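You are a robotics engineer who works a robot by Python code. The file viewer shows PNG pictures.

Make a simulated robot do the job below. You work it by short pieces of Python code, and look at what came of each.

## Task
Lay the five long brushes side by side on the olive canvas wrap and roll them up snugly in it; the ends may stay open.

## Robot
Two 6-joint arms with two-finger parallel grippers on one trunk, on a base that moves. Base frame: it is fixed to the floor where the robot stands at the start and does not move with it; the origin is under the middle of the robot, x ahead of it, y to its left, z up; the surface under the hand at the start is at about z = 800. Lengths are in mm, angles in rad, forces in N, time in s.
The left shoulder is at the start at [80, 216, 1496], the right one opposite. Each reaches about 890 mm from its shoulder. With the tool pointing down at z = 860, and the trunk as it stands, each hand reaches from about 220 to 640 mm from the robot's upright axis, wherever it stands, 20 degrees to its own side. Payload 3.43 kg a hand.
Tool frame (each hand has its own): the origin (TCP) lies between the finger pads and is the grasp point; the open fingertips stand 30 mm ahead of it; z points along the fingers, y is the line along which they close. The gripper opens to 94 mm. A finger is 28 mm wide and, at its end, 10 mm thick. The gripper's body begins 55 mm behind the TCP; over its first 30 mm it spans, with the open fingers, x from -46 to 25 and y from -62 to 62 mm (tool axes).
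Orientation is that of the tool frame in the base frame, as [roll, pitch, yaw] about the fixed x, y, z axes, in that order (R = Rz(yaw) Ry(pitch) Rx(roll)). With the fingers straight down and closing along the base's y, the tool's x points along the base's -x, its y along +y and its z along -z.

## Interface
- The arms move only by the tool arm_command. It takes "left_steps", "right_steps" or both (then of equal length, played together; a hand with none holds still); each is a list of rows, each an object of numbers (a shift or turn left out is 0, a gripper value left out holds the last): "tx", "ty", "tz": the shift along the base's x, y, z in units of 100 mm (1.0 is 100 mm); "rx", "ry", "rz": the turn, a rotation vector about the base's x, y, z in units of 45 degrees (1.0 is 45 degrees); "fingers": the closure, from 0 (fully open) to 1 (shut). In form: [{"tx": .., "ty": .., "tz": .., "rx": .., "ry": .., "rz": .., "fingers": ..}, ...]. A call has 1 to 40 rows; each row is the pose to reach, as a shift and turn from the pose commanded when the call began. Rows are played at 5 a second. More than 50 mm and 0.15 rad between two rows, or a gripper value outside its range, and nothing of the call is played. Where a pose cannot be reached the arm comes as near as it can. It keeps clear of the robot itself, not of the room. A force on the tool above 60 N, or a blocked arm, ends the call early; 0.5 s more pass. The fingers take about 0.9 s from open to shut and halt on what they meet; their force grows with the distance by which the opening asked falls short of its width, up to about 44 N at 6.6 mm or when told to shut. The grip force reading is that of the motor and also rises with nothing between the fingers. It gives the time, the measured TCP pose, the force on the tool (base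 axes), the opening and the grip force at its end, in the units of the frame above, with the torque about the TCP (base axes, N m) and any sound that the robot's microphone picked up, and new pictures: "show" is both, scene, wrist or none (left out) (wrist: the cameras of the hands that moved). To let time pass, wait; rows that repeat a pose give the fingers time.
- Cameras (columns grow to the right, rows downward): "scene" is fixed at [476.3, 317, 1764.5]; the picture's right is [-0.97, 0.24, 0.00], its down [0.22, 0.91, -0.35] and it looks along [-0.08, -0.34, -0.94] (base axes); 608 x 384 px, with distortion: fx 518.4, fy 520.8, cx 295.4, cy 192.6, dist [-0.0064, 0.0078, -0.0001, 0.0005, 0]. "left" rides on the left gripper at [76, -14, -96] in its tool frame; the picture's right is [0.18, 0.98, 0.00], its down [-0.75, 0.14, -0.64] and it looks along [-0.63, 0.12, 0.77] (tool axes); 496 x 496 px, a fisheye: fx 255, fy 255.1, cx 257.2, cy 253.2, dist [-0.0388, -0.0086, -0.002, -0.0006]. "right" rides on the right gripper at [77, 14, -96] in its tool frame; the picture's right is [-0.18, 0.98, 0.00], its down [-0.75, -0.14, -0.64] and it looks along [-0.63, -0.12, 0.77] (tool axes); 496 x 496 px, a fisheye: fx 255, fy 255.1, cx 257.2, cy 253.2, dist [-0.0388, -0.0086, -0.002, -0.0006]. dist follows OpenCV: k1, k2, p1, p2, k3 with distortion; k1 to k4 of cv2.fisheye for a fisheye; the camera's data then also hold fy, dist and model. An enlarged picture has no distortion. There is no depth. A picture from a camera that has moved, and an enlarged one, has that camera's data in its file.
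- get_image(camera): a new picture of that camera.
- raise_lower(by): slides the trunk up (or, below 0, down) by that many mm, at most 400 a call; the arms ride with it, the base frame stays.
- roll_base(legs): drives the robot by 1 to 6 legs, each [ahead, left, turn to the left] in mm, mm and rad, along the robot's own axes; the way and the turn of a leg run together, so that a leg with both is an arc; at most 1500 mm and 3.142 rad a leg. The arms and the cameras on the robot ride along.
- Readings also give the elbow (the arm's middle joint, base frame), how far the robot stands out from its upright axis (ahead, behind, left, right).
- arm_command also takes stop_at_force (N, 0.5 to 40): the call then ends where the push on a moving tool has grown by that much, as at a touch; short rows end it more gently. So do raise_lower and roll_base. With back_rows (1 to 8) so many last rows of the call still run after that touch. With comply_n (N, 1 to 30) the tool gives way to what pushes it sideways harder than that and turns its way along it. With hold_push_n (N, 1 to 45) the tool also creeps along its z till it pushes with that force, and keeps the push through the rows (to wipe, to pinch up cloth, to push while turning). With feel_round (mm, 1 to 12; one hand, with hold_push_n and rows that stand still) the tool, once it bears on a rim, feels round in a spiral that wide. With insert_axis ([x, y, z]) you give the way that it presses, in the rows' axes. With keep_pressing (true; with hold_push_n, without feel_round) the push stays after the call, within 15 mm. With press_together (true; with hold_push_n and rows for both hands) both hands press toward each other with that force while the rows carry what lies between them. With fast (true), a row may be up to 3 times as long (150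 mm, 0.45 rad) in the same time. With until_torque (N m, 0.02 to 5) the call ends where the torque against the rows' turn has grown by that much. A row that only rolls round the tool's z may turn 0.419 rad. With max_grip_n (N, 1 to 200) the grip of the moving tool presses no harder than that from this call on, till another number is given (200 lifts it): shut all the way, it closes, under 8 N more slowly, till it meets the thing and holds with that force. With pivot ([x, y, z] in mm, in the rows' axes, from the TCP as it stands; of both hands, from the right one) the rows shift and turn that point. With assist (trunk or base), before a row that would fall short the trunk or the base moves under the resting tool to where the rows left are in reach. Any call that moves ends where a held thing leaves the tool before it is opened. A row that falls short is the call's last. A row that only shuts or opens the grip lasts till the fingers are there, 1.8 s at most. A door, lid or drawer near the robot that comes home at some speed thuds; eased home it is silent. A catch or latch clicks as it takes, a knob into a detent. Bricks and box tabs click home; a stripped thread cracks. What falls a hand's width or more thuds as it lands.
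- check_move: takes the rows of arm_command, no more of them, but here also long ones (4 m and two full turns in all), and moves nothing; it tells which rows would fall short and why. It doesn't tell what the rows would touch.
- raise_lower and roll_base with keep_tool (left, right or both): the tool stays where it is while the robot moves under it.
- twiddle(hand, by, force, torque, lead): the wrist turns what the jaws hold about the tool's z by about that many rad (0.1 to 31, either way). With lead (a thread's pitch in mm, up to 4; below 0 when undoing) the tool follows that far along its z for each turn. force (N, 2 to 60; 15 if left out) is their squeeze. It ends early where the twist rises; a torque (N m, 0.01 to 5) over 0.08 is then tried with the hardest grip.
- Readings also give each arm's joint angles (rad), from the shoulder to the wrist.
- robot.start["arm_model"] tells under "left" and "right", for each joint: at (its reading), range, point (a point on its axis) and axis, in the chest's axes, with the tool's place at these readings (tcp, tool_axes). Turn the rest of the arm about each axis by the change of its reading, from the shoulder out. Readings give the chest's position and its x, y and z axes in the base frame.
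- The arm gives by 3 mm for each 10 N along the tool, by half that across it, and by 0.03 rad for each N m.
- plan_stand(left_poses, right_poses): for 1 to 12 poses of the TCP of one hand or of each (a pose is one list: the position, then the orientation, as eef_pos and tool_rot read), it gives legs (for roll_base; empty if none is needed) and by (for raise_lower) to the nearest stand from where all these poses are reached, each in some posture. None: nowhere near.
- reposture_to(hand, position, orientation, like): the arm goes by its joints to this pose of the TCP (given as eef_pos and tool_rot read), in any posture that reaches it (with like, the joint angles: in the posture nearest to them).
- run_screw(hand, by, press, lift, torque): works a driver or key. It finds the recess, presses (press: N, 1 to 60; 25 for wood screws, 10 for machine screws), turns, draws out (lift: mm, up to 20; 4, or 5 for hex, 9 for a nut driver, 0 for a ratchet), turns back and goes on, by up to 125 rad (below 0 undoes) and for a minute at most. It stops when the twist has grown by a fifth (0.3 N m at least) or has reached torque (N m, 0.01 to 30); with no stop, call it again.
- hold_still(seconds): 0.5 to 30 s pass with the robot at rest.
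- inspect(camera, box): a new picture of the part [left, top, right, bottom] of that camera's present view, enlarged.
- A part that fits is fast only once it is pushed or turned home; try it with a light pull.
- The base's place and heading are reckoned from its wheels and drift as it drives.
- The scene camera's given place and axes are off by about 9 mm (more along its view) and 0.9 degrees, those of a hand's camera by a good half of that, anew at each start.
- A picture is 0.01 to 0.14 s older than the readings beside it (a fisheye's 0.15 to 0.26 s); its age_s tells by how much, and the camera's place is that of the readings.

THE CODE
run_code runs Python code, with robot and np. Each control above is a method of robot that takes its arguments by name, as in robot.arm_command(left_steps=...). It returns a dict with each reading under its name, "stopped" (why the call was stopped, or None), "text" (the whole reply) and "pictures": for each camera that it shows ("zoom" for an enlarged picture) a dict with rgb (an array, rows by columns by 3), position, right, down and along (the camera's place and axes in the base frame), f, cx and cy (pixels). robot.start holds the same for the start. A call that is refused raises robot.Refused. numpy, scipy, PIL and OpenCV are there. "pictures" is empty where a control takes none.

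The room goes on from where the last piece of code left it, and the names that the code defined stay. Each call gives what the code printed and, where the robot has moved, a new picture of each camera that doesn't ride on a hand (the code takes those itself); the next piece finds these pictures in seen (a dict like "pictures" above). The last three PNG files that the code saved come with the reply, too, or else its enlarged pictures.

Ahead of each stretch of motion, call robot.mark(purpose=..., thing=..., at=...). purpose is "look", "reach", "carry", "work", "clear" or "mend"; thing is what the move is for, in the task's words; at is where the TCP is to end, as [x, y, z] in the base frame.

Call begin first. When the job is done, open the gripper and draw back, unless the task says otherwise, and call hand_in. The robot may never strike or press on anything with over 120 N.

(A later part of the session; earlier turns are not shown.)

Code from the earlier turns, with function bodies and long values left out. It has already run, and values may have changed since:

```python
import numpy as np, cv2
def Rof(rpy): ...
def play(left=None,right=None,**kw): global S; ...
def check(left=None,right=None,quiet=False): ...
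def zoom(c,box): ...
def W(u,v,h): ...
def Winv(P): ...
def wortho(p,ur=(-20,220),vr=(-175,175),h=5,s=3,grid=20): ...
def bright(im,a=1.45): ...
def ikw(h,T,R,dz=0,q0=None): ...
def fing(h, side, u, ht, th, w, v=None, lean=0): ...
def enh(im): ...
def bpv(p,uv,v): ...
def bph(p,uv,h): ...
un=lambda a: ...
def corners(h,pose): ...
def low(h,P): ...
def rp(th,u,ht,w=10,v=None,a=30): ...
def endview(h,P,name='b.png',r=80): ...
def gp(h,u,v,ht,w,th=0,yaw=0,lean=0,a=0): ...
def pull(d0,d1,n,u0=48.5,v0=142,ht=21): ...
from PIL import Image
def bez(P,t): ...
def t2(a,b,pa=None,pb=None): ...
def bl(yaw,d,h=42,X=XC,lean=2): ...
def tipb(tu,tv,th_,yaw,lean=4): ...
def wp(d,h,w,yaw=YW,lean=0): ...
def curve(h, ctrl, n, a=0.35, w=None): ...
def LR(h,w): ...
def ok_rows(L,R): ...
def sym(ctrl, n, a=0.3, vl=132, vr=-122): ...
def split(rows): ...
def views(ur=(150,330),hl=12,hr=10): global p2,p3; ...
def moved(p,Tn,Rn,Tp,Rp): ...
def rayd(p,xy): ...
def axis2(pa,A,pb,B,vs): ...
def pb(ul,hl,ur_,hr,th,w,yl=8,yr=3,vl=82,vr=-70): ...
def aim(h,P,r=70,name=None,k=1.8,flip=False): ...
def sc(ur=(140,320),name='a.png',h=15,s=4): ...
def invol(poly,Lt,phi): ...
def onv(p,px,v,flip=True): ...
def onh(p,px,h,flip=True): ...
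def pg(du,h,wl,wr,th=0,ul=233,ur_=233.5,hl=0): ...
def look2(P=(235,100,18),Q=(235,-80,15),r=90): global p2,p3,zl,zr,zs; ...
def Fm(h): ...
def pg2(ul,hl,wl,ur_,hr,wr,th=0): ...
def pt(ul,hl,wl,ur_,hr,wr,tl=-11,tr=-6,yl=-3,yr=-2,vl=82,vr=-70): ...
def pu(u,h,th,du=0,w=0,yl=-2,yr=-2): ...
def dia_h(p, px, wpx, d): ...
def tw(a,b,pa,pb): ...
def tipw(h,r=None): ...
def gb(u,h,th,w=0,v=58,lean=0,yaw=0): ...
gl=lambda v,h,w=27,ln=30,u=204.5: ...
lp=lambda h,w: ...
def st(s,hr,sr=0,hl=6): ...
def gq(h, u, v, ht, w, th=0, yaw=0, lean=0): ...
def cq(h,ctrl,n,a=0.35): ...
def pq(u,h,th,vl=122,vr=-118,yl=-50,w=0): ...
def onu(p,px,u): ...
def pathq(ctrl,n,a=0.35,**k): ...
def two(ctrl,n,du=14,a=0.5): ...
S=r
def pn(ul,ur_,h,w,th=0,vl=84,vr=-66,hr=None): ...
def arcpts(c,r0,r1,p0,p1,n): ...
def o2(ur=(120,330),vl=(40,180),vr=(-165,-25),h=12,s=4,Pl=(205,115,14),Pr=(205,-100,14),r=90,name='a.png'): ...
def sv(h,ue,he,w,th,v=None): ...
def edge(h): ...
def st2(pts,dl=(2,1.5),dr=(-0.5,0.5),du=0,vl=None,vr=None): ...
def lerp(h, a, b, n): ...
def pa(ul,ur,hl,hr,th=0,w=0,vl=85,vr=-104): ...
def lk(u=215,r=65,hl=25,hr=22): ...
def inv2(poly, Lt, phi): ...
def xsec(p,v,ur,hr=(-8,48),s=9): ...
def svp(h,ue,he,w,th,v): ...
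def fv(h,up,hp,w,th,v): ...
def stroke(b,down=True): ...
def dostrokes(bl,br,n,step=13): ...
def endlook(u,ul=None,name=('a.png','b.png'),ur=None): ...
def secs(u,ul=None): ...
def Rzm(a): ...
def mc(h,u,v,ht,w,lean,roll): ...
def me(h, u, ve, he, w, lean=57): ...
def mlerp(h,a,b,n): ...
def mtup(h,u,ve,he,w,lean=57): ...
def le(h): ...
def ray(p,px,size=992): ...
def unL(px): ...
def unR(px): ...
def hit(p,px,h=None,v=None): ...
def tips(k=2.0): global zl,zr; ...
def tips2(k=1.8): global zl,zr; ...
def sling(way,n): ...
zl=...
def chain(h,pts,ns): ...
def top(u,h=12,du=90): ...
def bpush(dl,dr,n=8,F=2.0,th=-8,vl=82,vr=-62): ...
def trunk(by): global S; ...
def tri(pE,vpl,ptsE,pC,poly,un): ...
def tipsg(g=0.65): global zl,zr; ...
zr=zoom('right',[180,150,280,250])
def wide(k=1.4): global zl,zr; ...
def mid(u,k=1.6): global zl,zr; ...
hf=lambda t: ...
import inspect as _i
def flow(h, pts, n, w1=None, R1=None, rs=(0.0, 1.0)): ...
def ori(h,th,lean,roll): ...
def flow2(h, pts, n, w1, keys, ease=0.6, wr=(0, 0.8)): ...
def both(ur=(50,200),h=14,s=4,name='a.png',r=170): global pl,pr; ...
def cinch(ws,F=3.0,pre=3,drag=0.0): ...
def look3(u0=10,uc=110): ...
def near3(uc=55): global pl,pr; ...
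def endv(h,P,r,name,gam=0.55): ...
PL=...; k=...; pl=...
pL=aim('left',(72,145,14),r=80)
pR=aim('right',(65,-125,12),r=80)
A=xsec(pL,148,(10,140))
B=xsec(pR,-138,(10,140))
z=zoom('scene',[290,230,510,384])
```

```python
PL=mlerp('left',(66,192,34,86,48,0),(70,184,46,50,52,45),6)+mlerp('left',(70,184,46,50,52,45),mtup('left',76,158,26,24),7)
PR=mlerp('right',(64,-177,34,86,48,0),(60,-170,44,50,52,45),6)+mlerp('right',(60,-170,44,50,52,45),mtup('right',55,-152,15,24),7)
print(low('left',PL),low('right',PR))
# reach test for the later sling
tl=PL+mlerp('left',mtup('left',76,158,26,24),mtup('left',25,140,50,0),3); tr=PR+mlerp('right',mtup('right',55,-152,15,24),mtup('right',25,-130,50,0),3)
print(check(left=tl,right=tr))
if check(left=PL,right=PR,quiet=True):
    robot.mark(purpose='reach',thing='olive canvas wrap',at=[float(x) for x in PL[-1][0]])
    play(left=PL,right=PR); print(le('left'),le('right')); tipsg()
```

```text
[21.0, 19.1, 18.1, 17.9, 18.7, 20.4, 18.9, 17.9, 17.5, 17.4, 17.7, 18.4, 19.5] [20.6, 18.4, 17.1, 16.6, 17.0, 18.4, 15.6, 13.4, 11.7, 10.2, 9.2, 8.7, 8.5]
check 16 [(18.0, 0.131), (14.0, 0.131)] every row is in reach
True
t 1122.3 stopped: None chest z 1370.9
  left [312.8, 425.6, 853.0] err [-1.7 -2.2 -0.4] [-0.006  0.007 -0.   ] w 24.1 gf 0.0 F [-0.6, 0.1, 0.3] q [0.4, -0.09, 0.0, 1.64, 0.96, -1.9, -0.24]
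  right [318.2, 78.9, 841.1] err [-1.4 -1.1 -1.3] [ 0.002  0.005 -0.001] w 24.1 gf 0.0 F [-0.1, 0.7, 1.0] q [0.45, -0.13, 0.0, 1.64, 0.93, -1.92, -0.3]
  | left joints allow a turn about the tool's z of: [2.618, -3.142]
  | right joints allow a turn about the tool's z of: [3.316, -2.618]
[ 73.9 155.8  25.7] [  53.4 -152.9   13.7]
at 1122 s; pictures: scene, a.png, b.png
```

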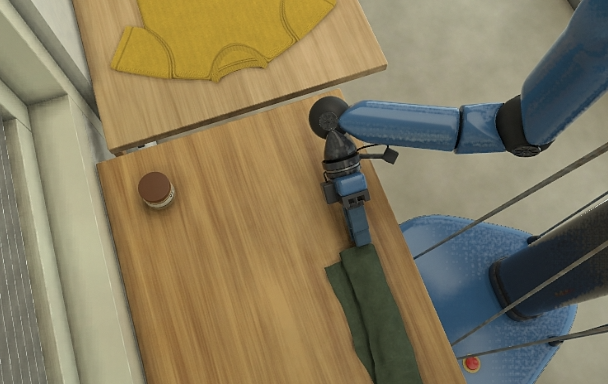

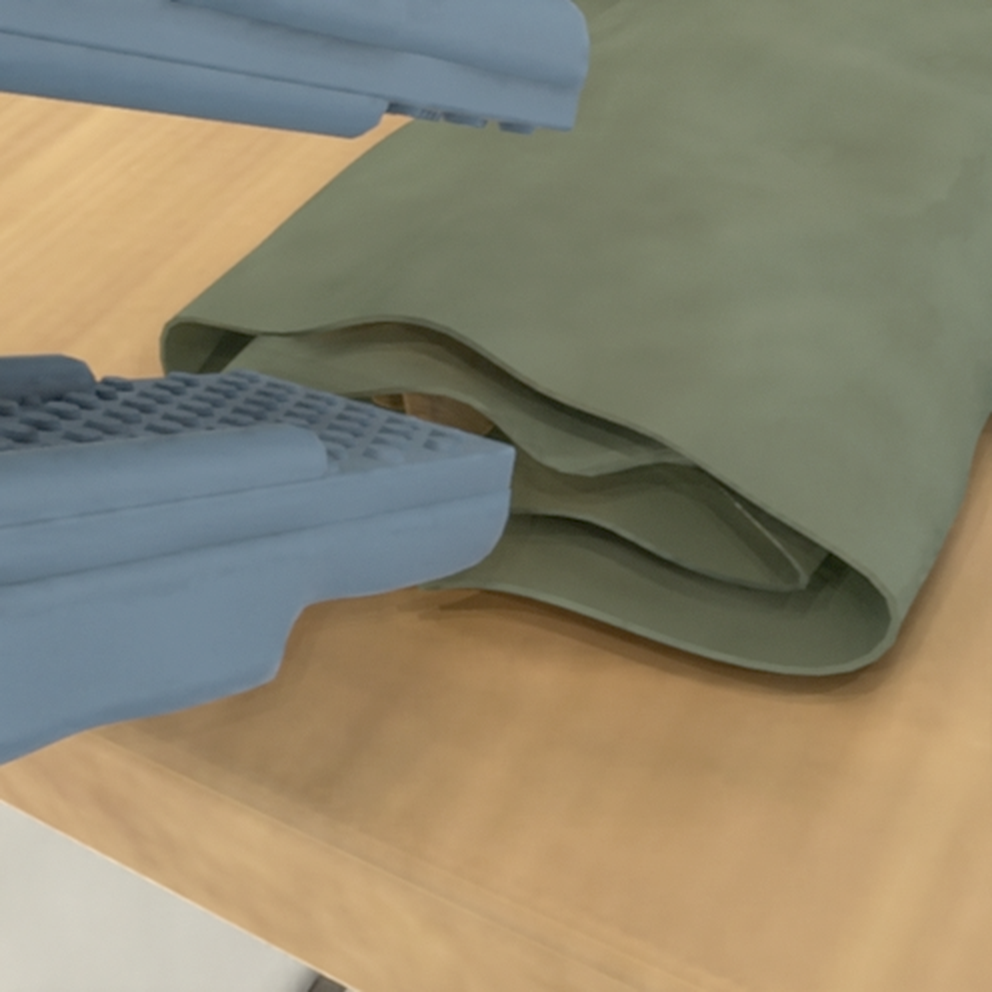

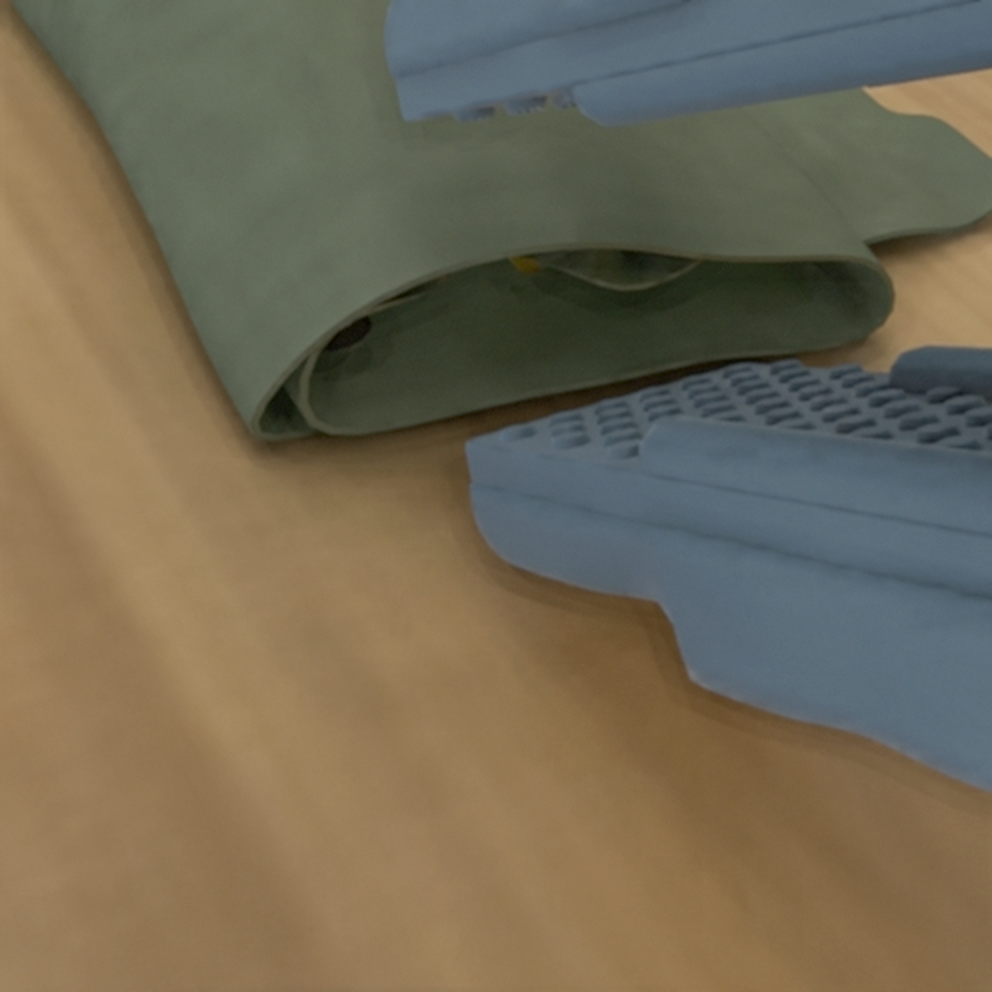

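```python
for px,h in (((395,318),25.5),((600,410),21),((265,333),19),((430,393),20.5),((565,472),13),((670,461),13),((803,583),5),((890,610),9)):
    print('L',px,hit(zl,unL(px),h=h))
for px,h in (((420,282),19),((600,245),16),((620,288),9.5),((400,298),14),((305,390),6),((255,420),4),((345,332),9)):
    print('R',px,hit(zr,unR(px),h=h))
print('finger R',hit(zr,unR((467,441)),h=13.7),hit(zr,unR((745,363)),h=13.7),'L',hit(zl,unL((513,446)),h=25.7))
```

```text
L (395, 318) [ 77.6 143.9  25.5]
L (600, 410) [ 57. 144.  21.]
L (265, 333) [ 94.9 143.6  19. ]
L (430, 393) [ 72.5 147.2  20.5]
L (565, 472) [ 60.8 144.6  13. ]
L (670, 461) [ 53.1 139.5  13. ]
L (803, 583) [ 40.5 141.4   5. ]
L (890, 610) [ 32.  145.1   9. ]
R (420, 282) [  42.4 -139.7   19. ]
R (600, 245) [  62.5 -135.8   16. ]
R (620, 288) [  66.2 -134.8    9.5]
R (400, 298) [  43.1 -134.8   14. ]
R (305, 390) [  34.9 -134.5    6. ]
R (255, 420) [  30.6 -134.5    4. ]
R (345, 332) [  39.7 -131.6    9. ]
finger R [  39.8 -154.4   13.7] [  67.  -154.3   13.7] L [ 58.2 156.1  25.7]
at 1122 s; pictures: none, as the robot has not moved
```

```python
def mf(h,u,ve,he,w,roll=90,lean=57):
    R=ori(h,0,lean,roll); sy=1 if R[2,1]<0 else -1
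    return [W(u,ve,he)-R@np.array([0,sy*w/2,30.]),R,w]
def mfl(h,pts,ns):
    out=[]
    for a,b,n in zip(pts,pts[1:],ns):
        for i in range(1,n+1): out.append(mf(h,*[a[k]+(b[k]-a[k])*i/n for k in range(len(a))]))
    return out
def lec(h,P=None):
    T,R,w=P if P is not None else (np.array(S[h+'_eef_pos']),Rof(S[h+'_tool_rot']),S[h+'_grip_width'])
    sy=1 if R[2,1]<0 else -1
    return sorted(np.round(Winv(T+R@np.array([x,sy*w/2,30.])),1).tolist() for x in (-14,14))
print(lec('left',mf('left',76,158,26,24)),lec('left',mf('left',59,148,18,24,76)))
PL=mfl('left',[(76,158,26,24,90),(61,152,20.5,24,77),(59,148,18,24,76),(59,143,18,24,76)],[5,2,2])
if check(left=PL,quiet=True):
    robot.mark(purpose='reach',thing='olive canvas wrap',at=[float(x) for x in PL[-1][0]])
    play(left=PL); print(lec('left')); tipsg()
```

```text
[[62.0, 158.0, 26.0], [90.0, 158.0, 26.0]] [[45.4, 149.8, 15.2], [72.6, 146.2, 20.8]]
t 1124.3 stopped: None chest z 1370.9
  left [295.4, 412.0, 843.4] err [-0.4  0.4 -1.7] [-0.002  0.002  0.003] w 24.1 gf 0.1 F [1.2, -0.5, -0.1] q [0.39, -0.15, 0.0, 1.68, 0.95, -1.86, -0.5]
  | left joints allow a turn about the tool's z of: [2.443, -3.491]
[[45.0, 145.2, 13.5], [72.2, 141.6, 19.1]]
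at 1124 s; pictures: scene, a.png, b.png
```

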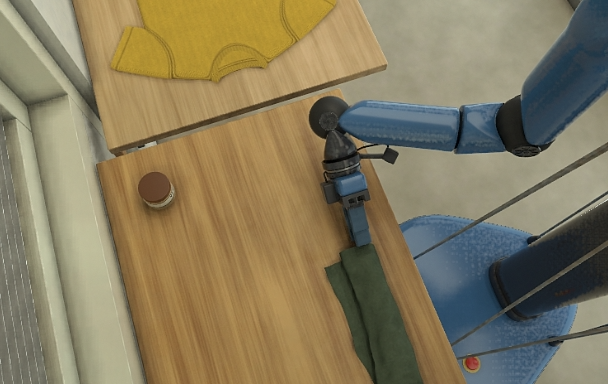

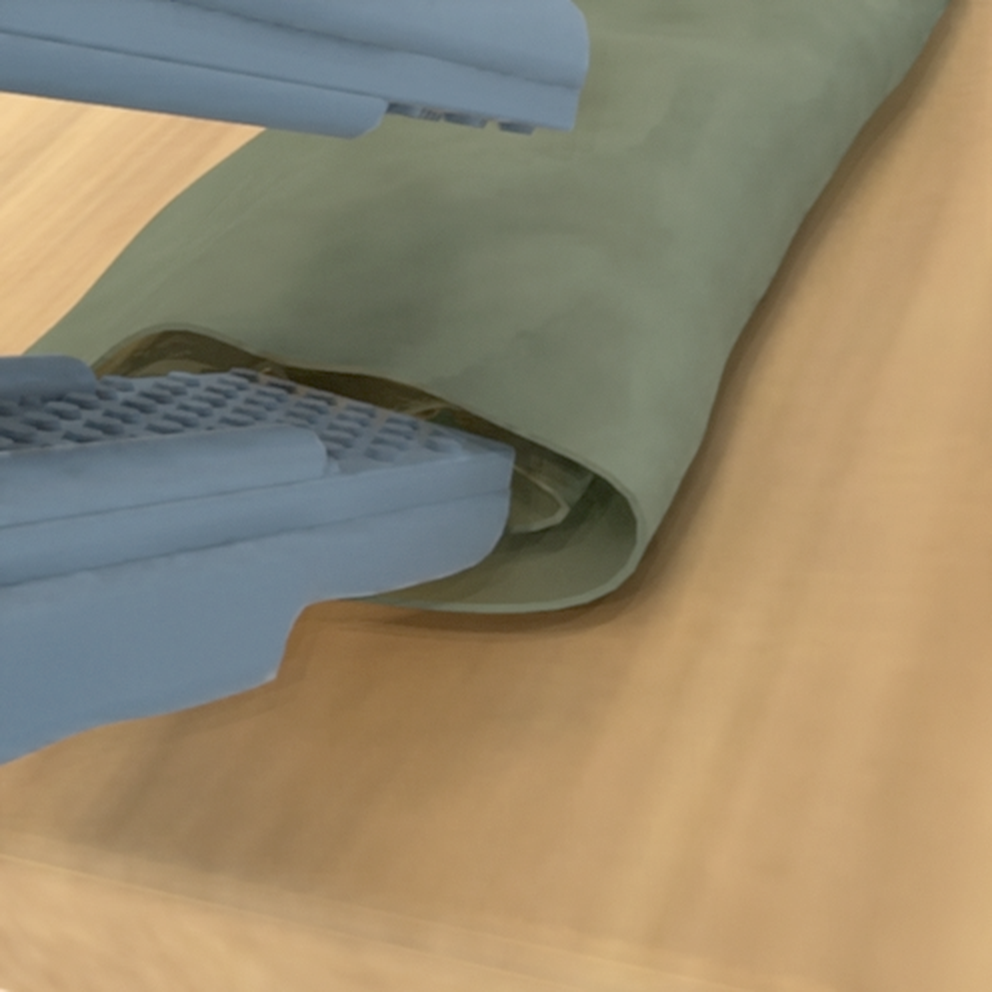

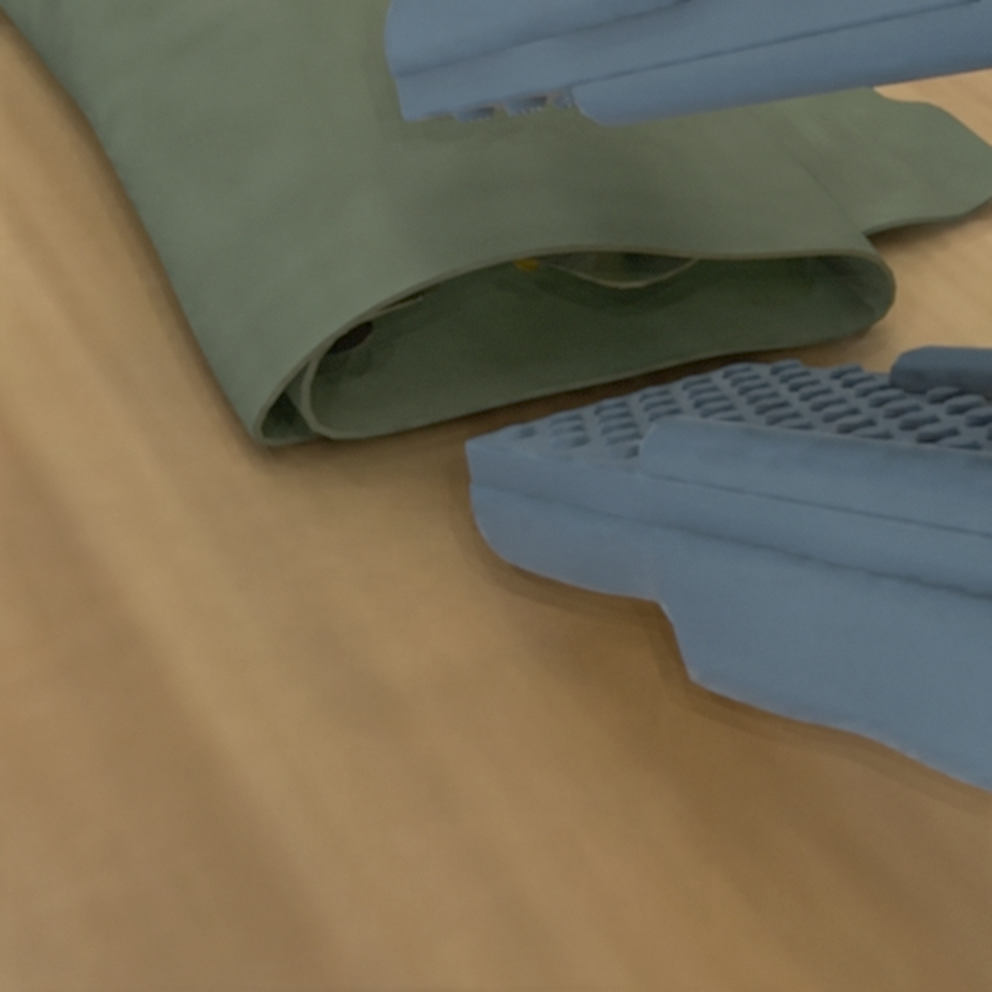

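```python
PL=mfl('left',[(59,143,18,24,76),(59,141,21.5,24,76),(59,137,23.5,24,76),(59,133.5,26.5,24,77)],[2,2,2])
if check(left=PL,quiet=True):
    play(left=PL); print(lec('left')); tipsg()
```

```text
t 1126.1 stopped: None chest z 1370.9
  left [295.9, 401.7, 852.4] err [-0.8 -0.4 -1.2] [-0.003  0.002 -0.001] w 24.1 gf 0.1 F [1.3, 0.0, 0.1] q [0.36, -0.16, 0.0, 1.71, 0.96, -1.86, -0.44]
  | left joints allow a turn about the tool's z of: [2.443, -3.316]
[[44.4, 134.9, 22.6], [71.7, 131.4, 27.9]]
at 1126 s; pictures: scene, a.png, b.png
```

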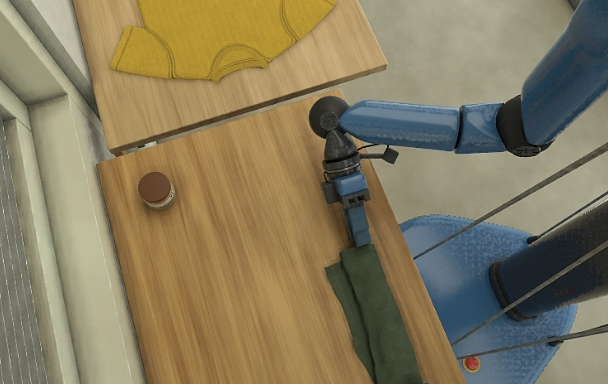

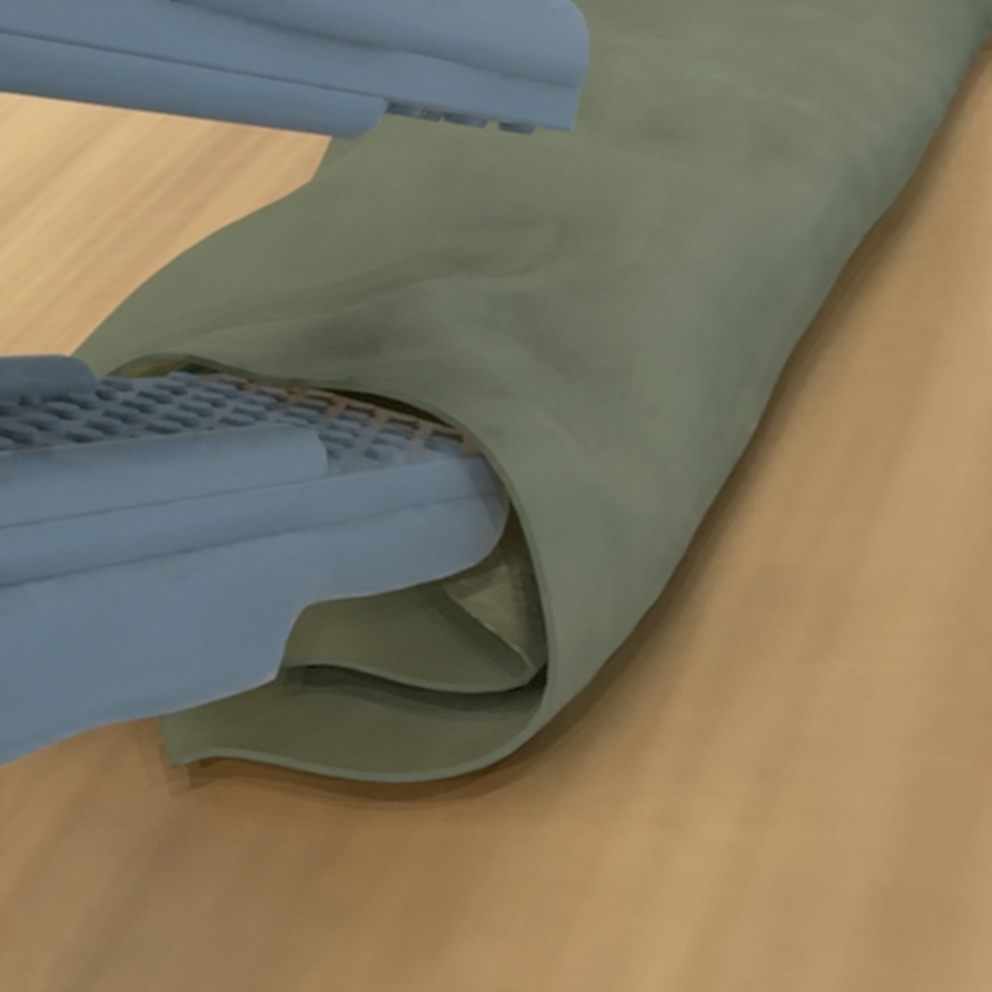

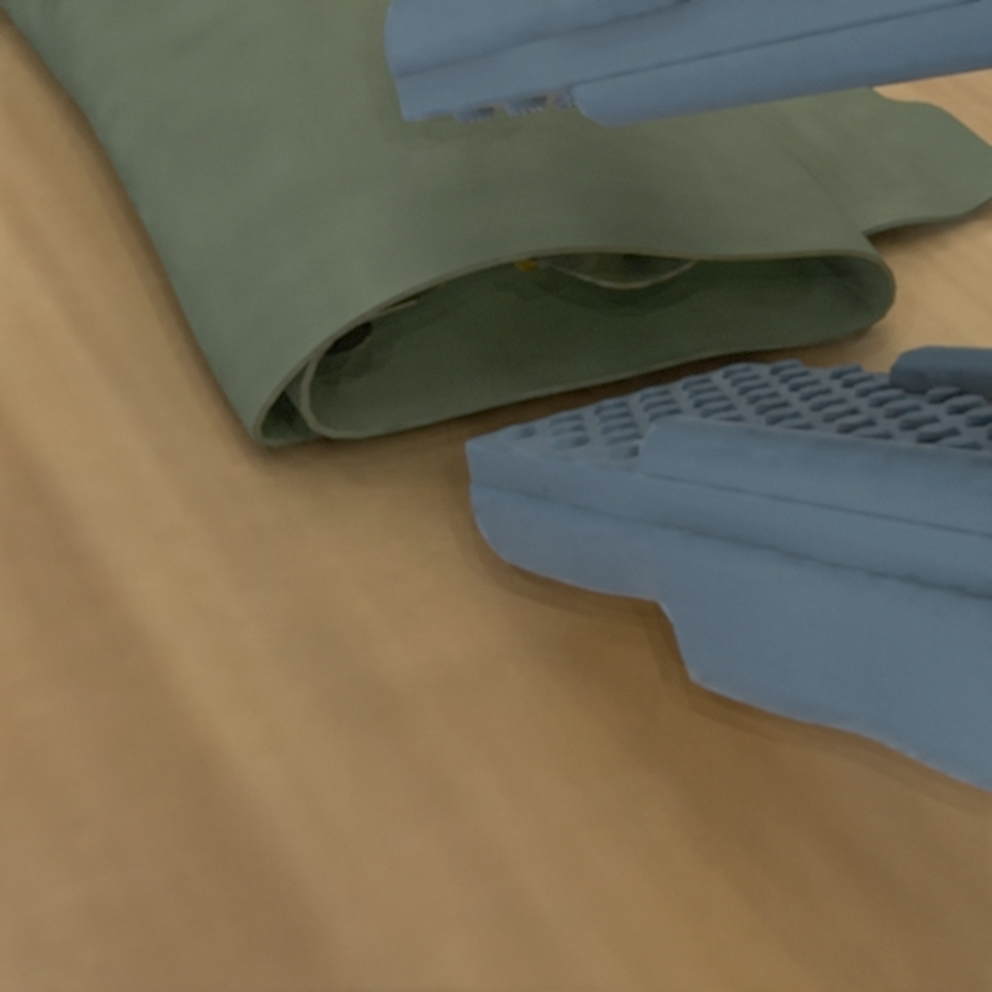

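```python
PL=mfl('left',[(59,133.5,26.5,24,77),(59,128.5,28.5,24,77),(59,128.5,28.5,0,77),(59,128.5,28.5,0,77)],[2,3,2])
if check(left=PL,quiet=True):
    play(left=PL); print(lec('left'),S['left_grip_width'])
    if 0.5<S['left_grip_width']<4:
        PL=mfl('left',[(59,128.5,28.5,0,77),(53,136,30,0,77),(35,141,27,0,72)],[3,5])
        robot.mark(purpose='work',thing='olive canvas wrap',at=[float(x) for x in PL[-1][0]])
        if check(left=PL,quiet=True): play(left=PL); print(lec('left'))
    mid(65)
```

```text
t 1127.7 stopped: None chest z 1370.9
  left [297.9, 404.6, 845.3] err [-1.4  0.9 -0.5] [-0.003  0.003 -0.002] w 2.0 gf 43.9 F [-0.2, -0.4, -0.2] q [0.36, -0.15, 0.0, 1.68, 0.96, -1.85, -0.46]
  | left joints allow a turn about the tool's z of: [2.443, -3.316]
[[44.1, 131.8, 24.6], [71.4, 128.3, 29.8]] 2.0
t 1129.7 stopped: None chest z 1370.9
  left [273.4, 413.6, 843.1] err [-1.  -0.7 -1.2] [-0.007  0.002 -0.001] w 2.0 gf 44.0 F [-0.2, -0.4, 0.5] q [0.43, -0.19, 0.0, 1.71, 0.94, -1.9, -0.6]
  | left joints allow a turn about the tool's z of: [2.269, -3.491]
[[20.8, 143.1, 21.5], [47.5, 138.4, 28.7]]
at 1130 s; pictures: scene, a.png, b.png, c.png
```

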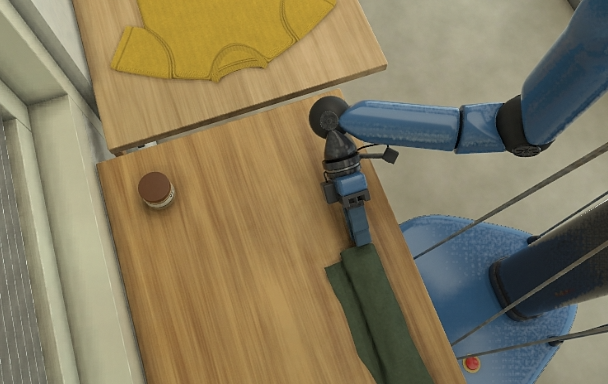

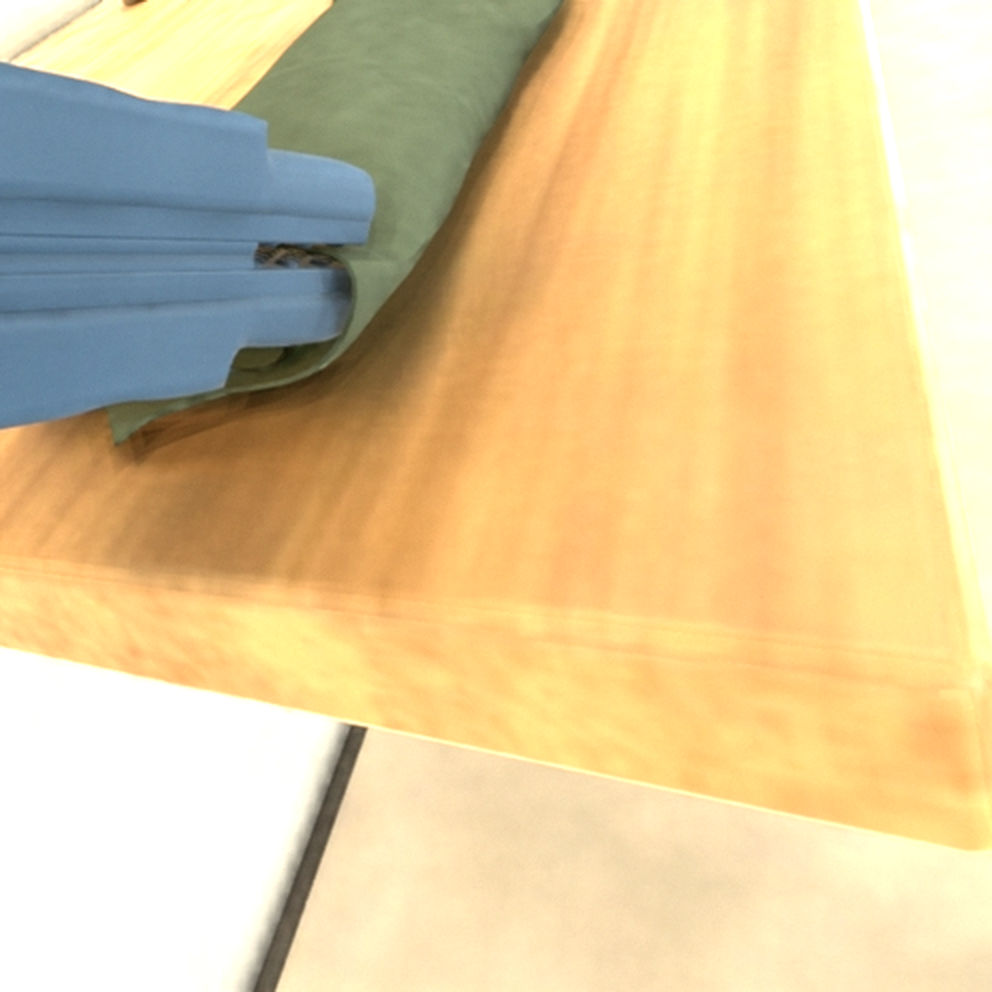

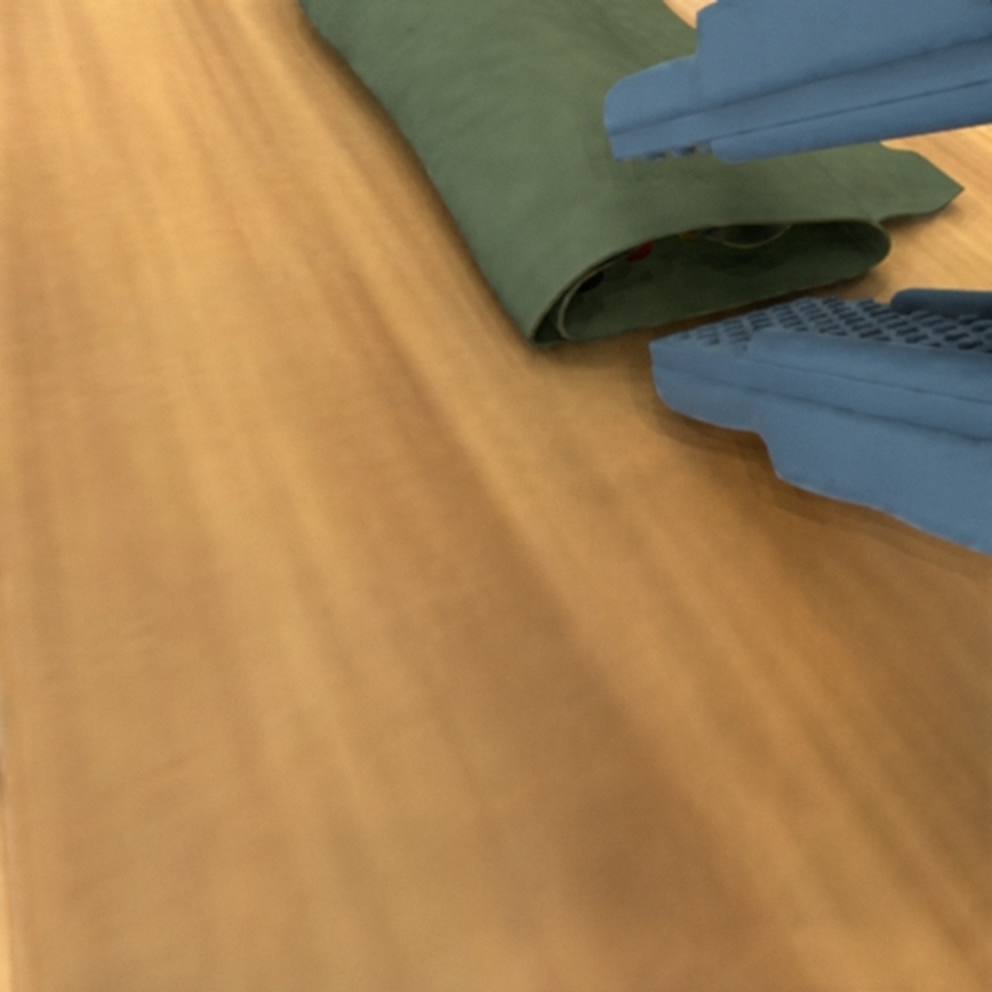

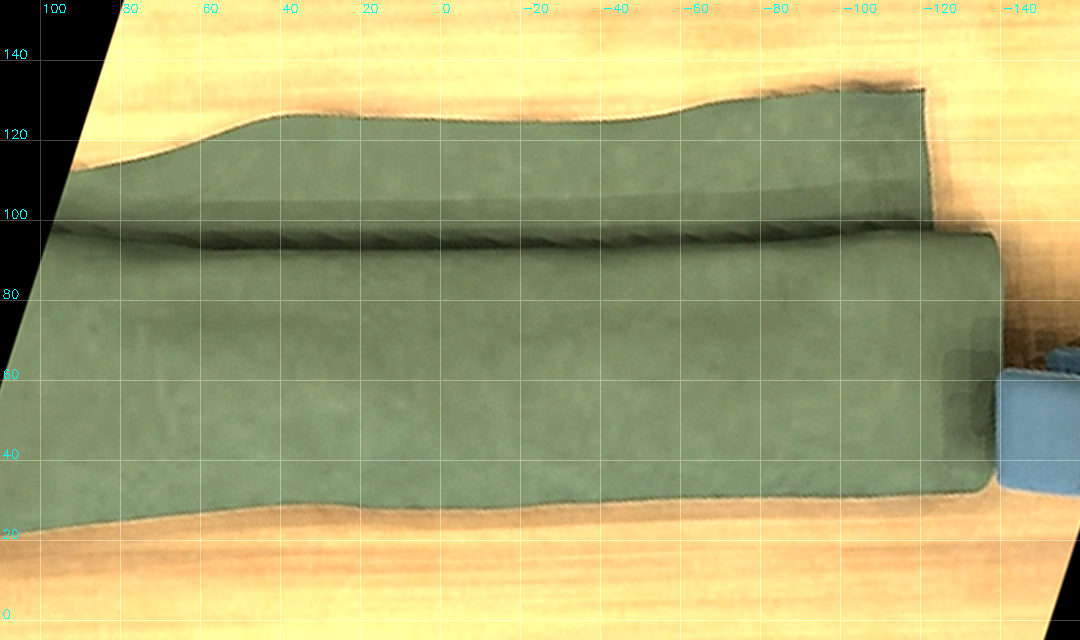

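```python
PL=mfl('left',[(35,141,27,0,72),(29,141,22,0,70),(29,141,21,14,70),(29,143,19.5,18,70),(33,156,21,22,75),(56,160,22,24,88)],[3,2,1,3,4])
print(low('left',PL))
if check(left=PL,quiet=True):
    robot.mark(purpose='reach',thing='olive canvas wrap',at=[float(x) for x in PL[-1][0]])
    play(left=PL); print(lec('left')); mid(65); 
    zl=zoom('left',[195,120,375,300]); Image.fromarray(np.rot90((255*(zl['rgb']/255.)**0.62).astype(np.uint8),-1).copy()).resize((992,992),Image.LANCZOS).save('a.png')
```

```text
[15.6, 13.8, 12.0, 11.5, 11.0, 9.5, 10.3, 11.0, 11.8, 12.6, 13.4, 14.2, 15.1]
t 1132.8 stopped: None chest z 1370.9
  left [292.7, 427.3, 847.3] err [-1.3 -1.  -2.1] [-0.004  0.005  0.001] w 24.0 gf 0.0 F [-0.1, 0.1, 0.3] q [0.44, -0.13, 0.0, 1.67, 0.94, -1.92, -0.31]
  | left joints allow a turn about the tool's z of: [2.618, -3.316]
[[40.5, 159.3, 19.6], [68.5, 158.8, 20.3]]
at 1133 s; pictures: scene, b.png, c.png, a.png
```

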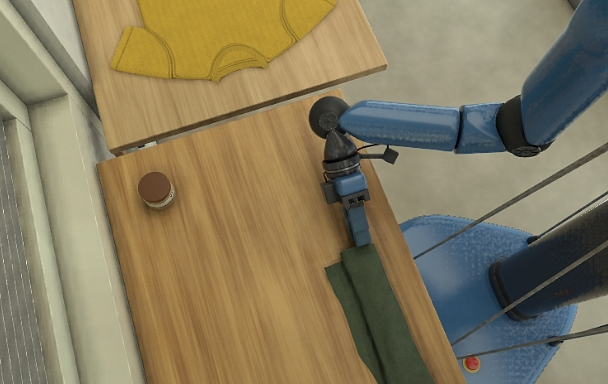

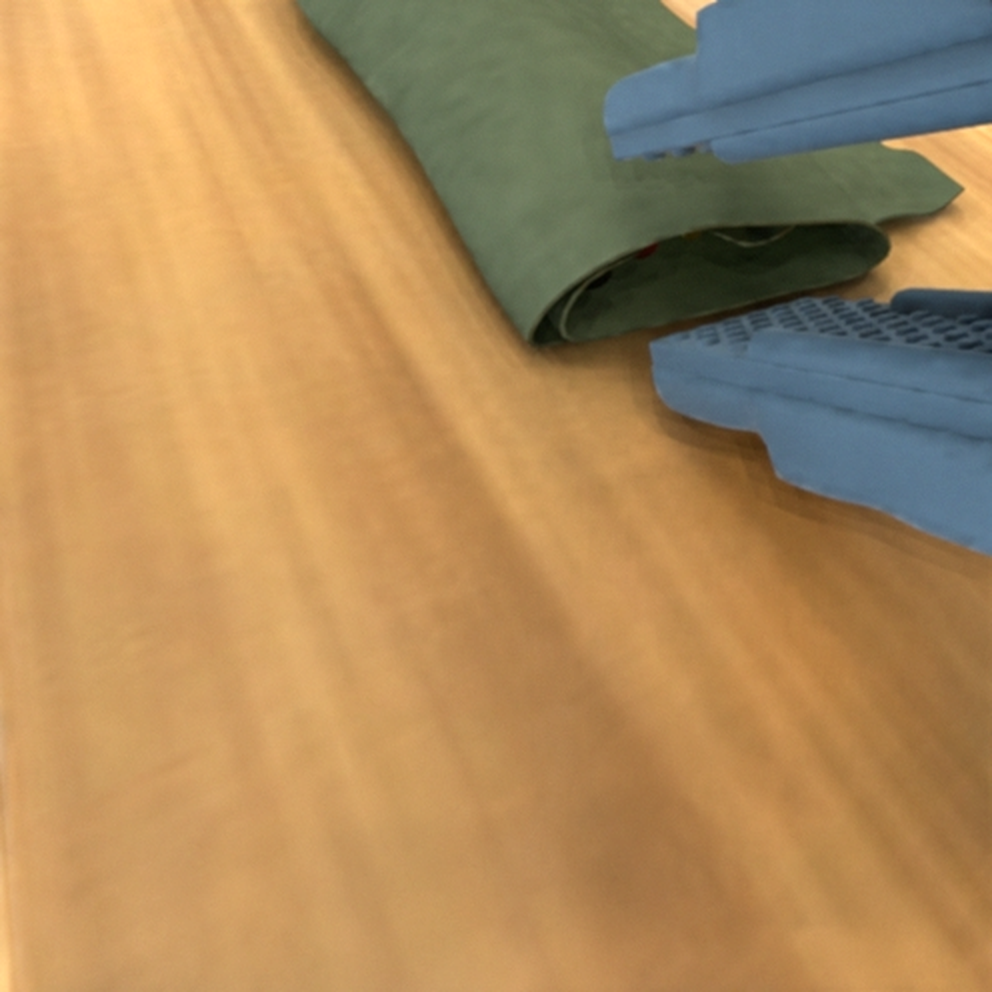

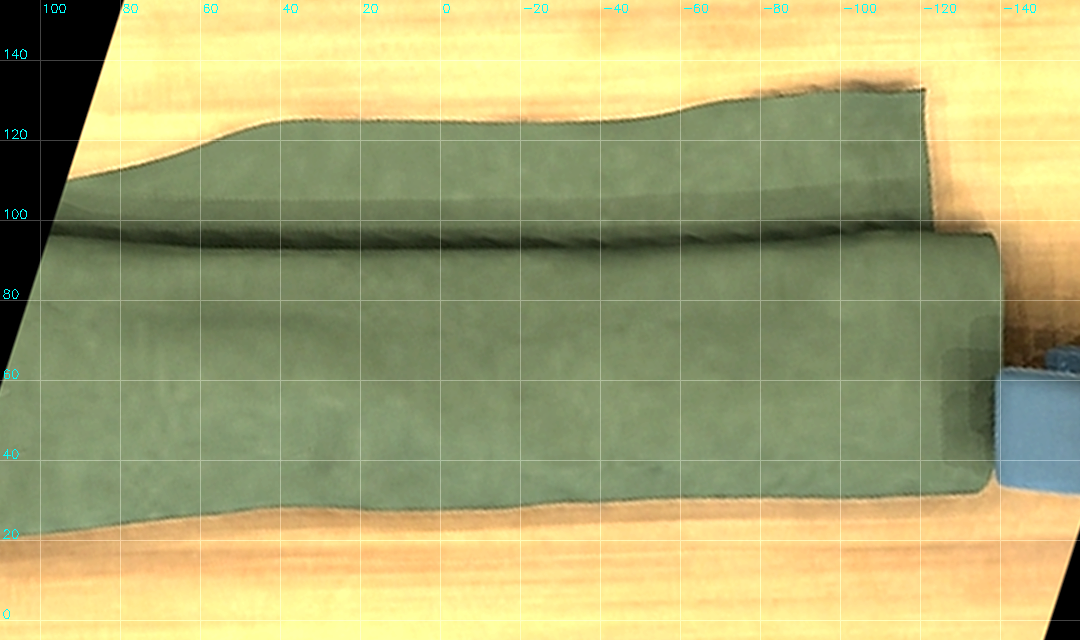

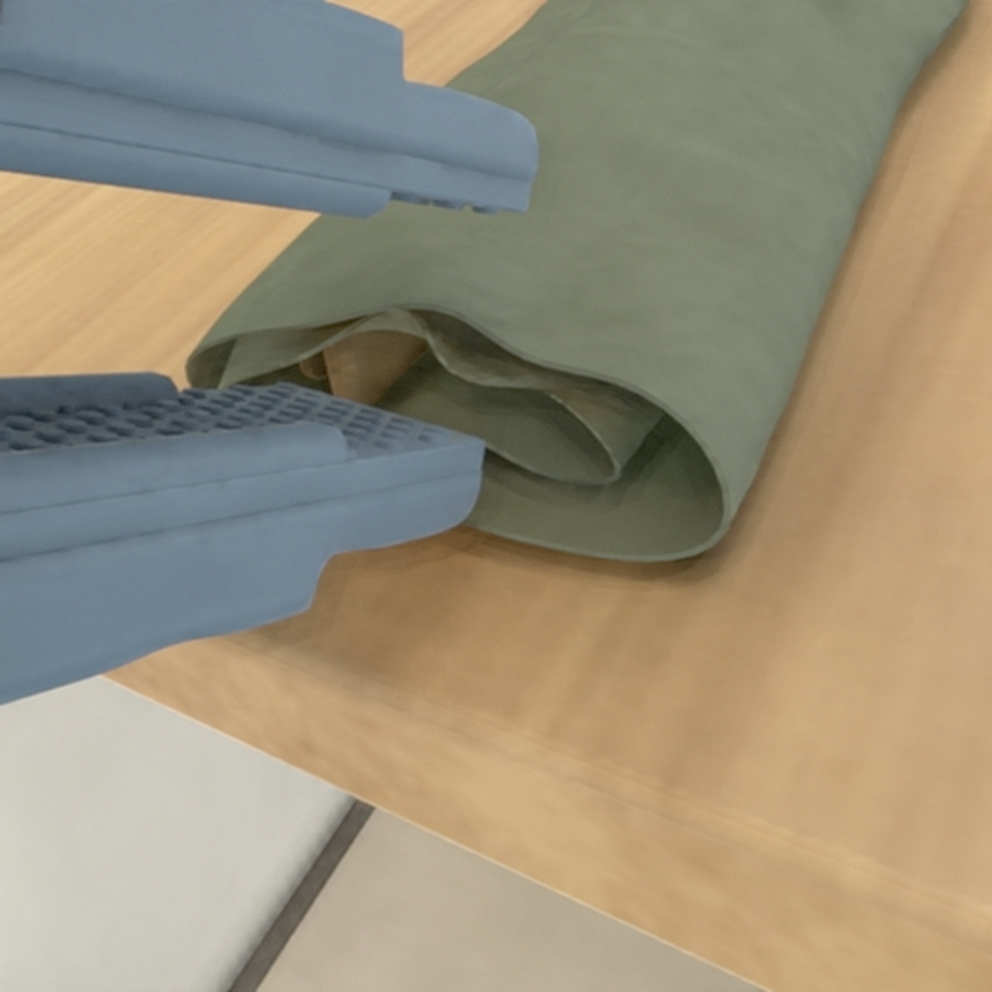

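```python
for nm,px,h in (('far wall',(188,368),10),('outer apex',(410,306),25),('outer',(550,368),21),('outer near top',(660,400),20),('outer near',(727,510),9),('outer bottom',(660,560),1.5),('inner apex',(405,330),21),('inner sag',(480,383),14),('inner',(550,395),14),('inner near',(618,475),5),('inner bottom',(540,478),3.5),('yellow tip',(325,355),18),('blue',(305,372),8)):
    print(nm,hit(zl,unL(px),h=h),hit(zl,unL(px),v=144))
print(Winv(np.array(zl['position'])))
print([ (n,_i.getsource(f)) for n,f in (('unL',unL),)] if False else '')
Image.fromarray(xsec(aim('left',(60,145,14),r=100),143,(0,125))).save('a.png')
```

```text
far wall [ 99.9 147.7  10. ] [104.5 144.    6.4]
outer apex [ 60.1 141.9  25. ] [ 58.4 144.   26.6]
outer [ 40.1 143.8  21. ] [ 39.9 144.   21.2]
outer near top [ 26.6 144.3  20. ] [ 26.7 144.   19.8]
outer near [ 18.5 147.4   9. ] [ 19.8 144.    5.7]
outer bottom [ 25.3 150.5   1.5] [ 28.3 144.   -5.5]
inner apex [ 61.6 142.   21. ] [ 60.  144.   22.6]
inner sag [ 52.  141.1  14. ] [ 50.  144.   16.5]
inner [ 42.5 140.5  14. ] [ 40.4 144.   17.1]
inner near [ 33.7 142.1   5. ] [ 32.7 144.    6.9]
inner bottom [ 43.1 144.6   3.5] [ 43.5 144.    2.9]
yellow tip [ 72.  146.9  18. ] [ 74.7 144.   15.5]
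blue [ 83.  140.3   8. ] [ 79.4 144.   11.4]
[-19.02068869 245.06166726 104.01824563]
at 1133 s; pictures: a.png
```

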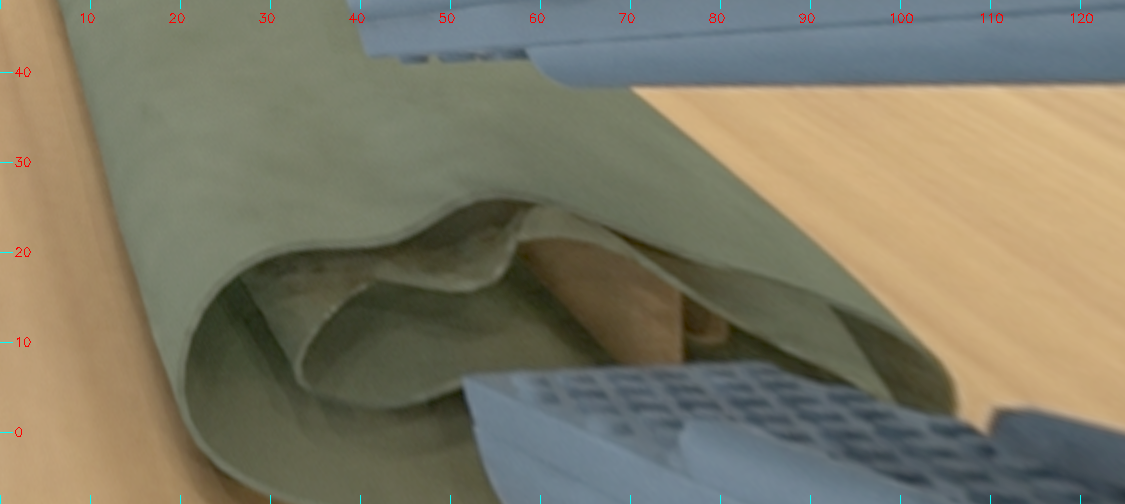

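```python
PL=mfl('left',[(56,160,22,24,88),(52.5,150,14,24,90),(52,145,13,24,90),(52,135.5,13,24,90)],[3,1,4])
PR=mfl('right',[(55,-152,15,24,90),(53,-146,12.2,24,90),(52.5,-140,11.8,24,90),(52.5,-127,11.8,24,90)],[2,2,4])
print(low('left',PL),low('right',PR))
if check(left=PL,right=PR,quiet=True):
    robot.mark(purpose='reach',thing='olive canvas wrap',at=[float(x) for x in PL[-1][0]])
    play(left=PL,right=PR); print(lec('left'),lec('right')); tipsg()
```

```text
[12.6, 10.0, 7.5, 6.5, 6.5, 6.5, 6.5, 6.5] [7.1, 5.7, 5.5, 5.3, 5.3, 5.3, 5.3, 5.3]
t 1134.8 stopped: None chest z 1370.9
  left [289.2, 403.7, 839.7] err [-3.1  0.1 -0.7] [-0.006 -0.001  0.002] w 24.0 gf 0.1 F [-0.1, 0.9, 1.1] q [0.37, -0.17, 0.0, 1.68, 0.95, -1.84, -0.26]
  right [314.5, 104.9, 836.9] err [-0.8  0.2 -2.3] [0.003 0.003 0.001] w 24.1 gf 0.0 F [0.1, -0.4, -0.4] q [0.38, -0.16, 0.0, 1.66, 0.95, -1.85, -0.27]
  | left joints allow a turn about the tool's z of: [2.618, -3.142]
  | right joints allow a turn about the tool's z of: [3.142, -2.618]
[[35.0, 135.7, 12.4], [63.0, 135.7, 12.4]] [[37.7, -126.7, 9.5], [65.7, -126.7, 9.5]]
at 1135 s; pictures: scene, a.png, b.png
```

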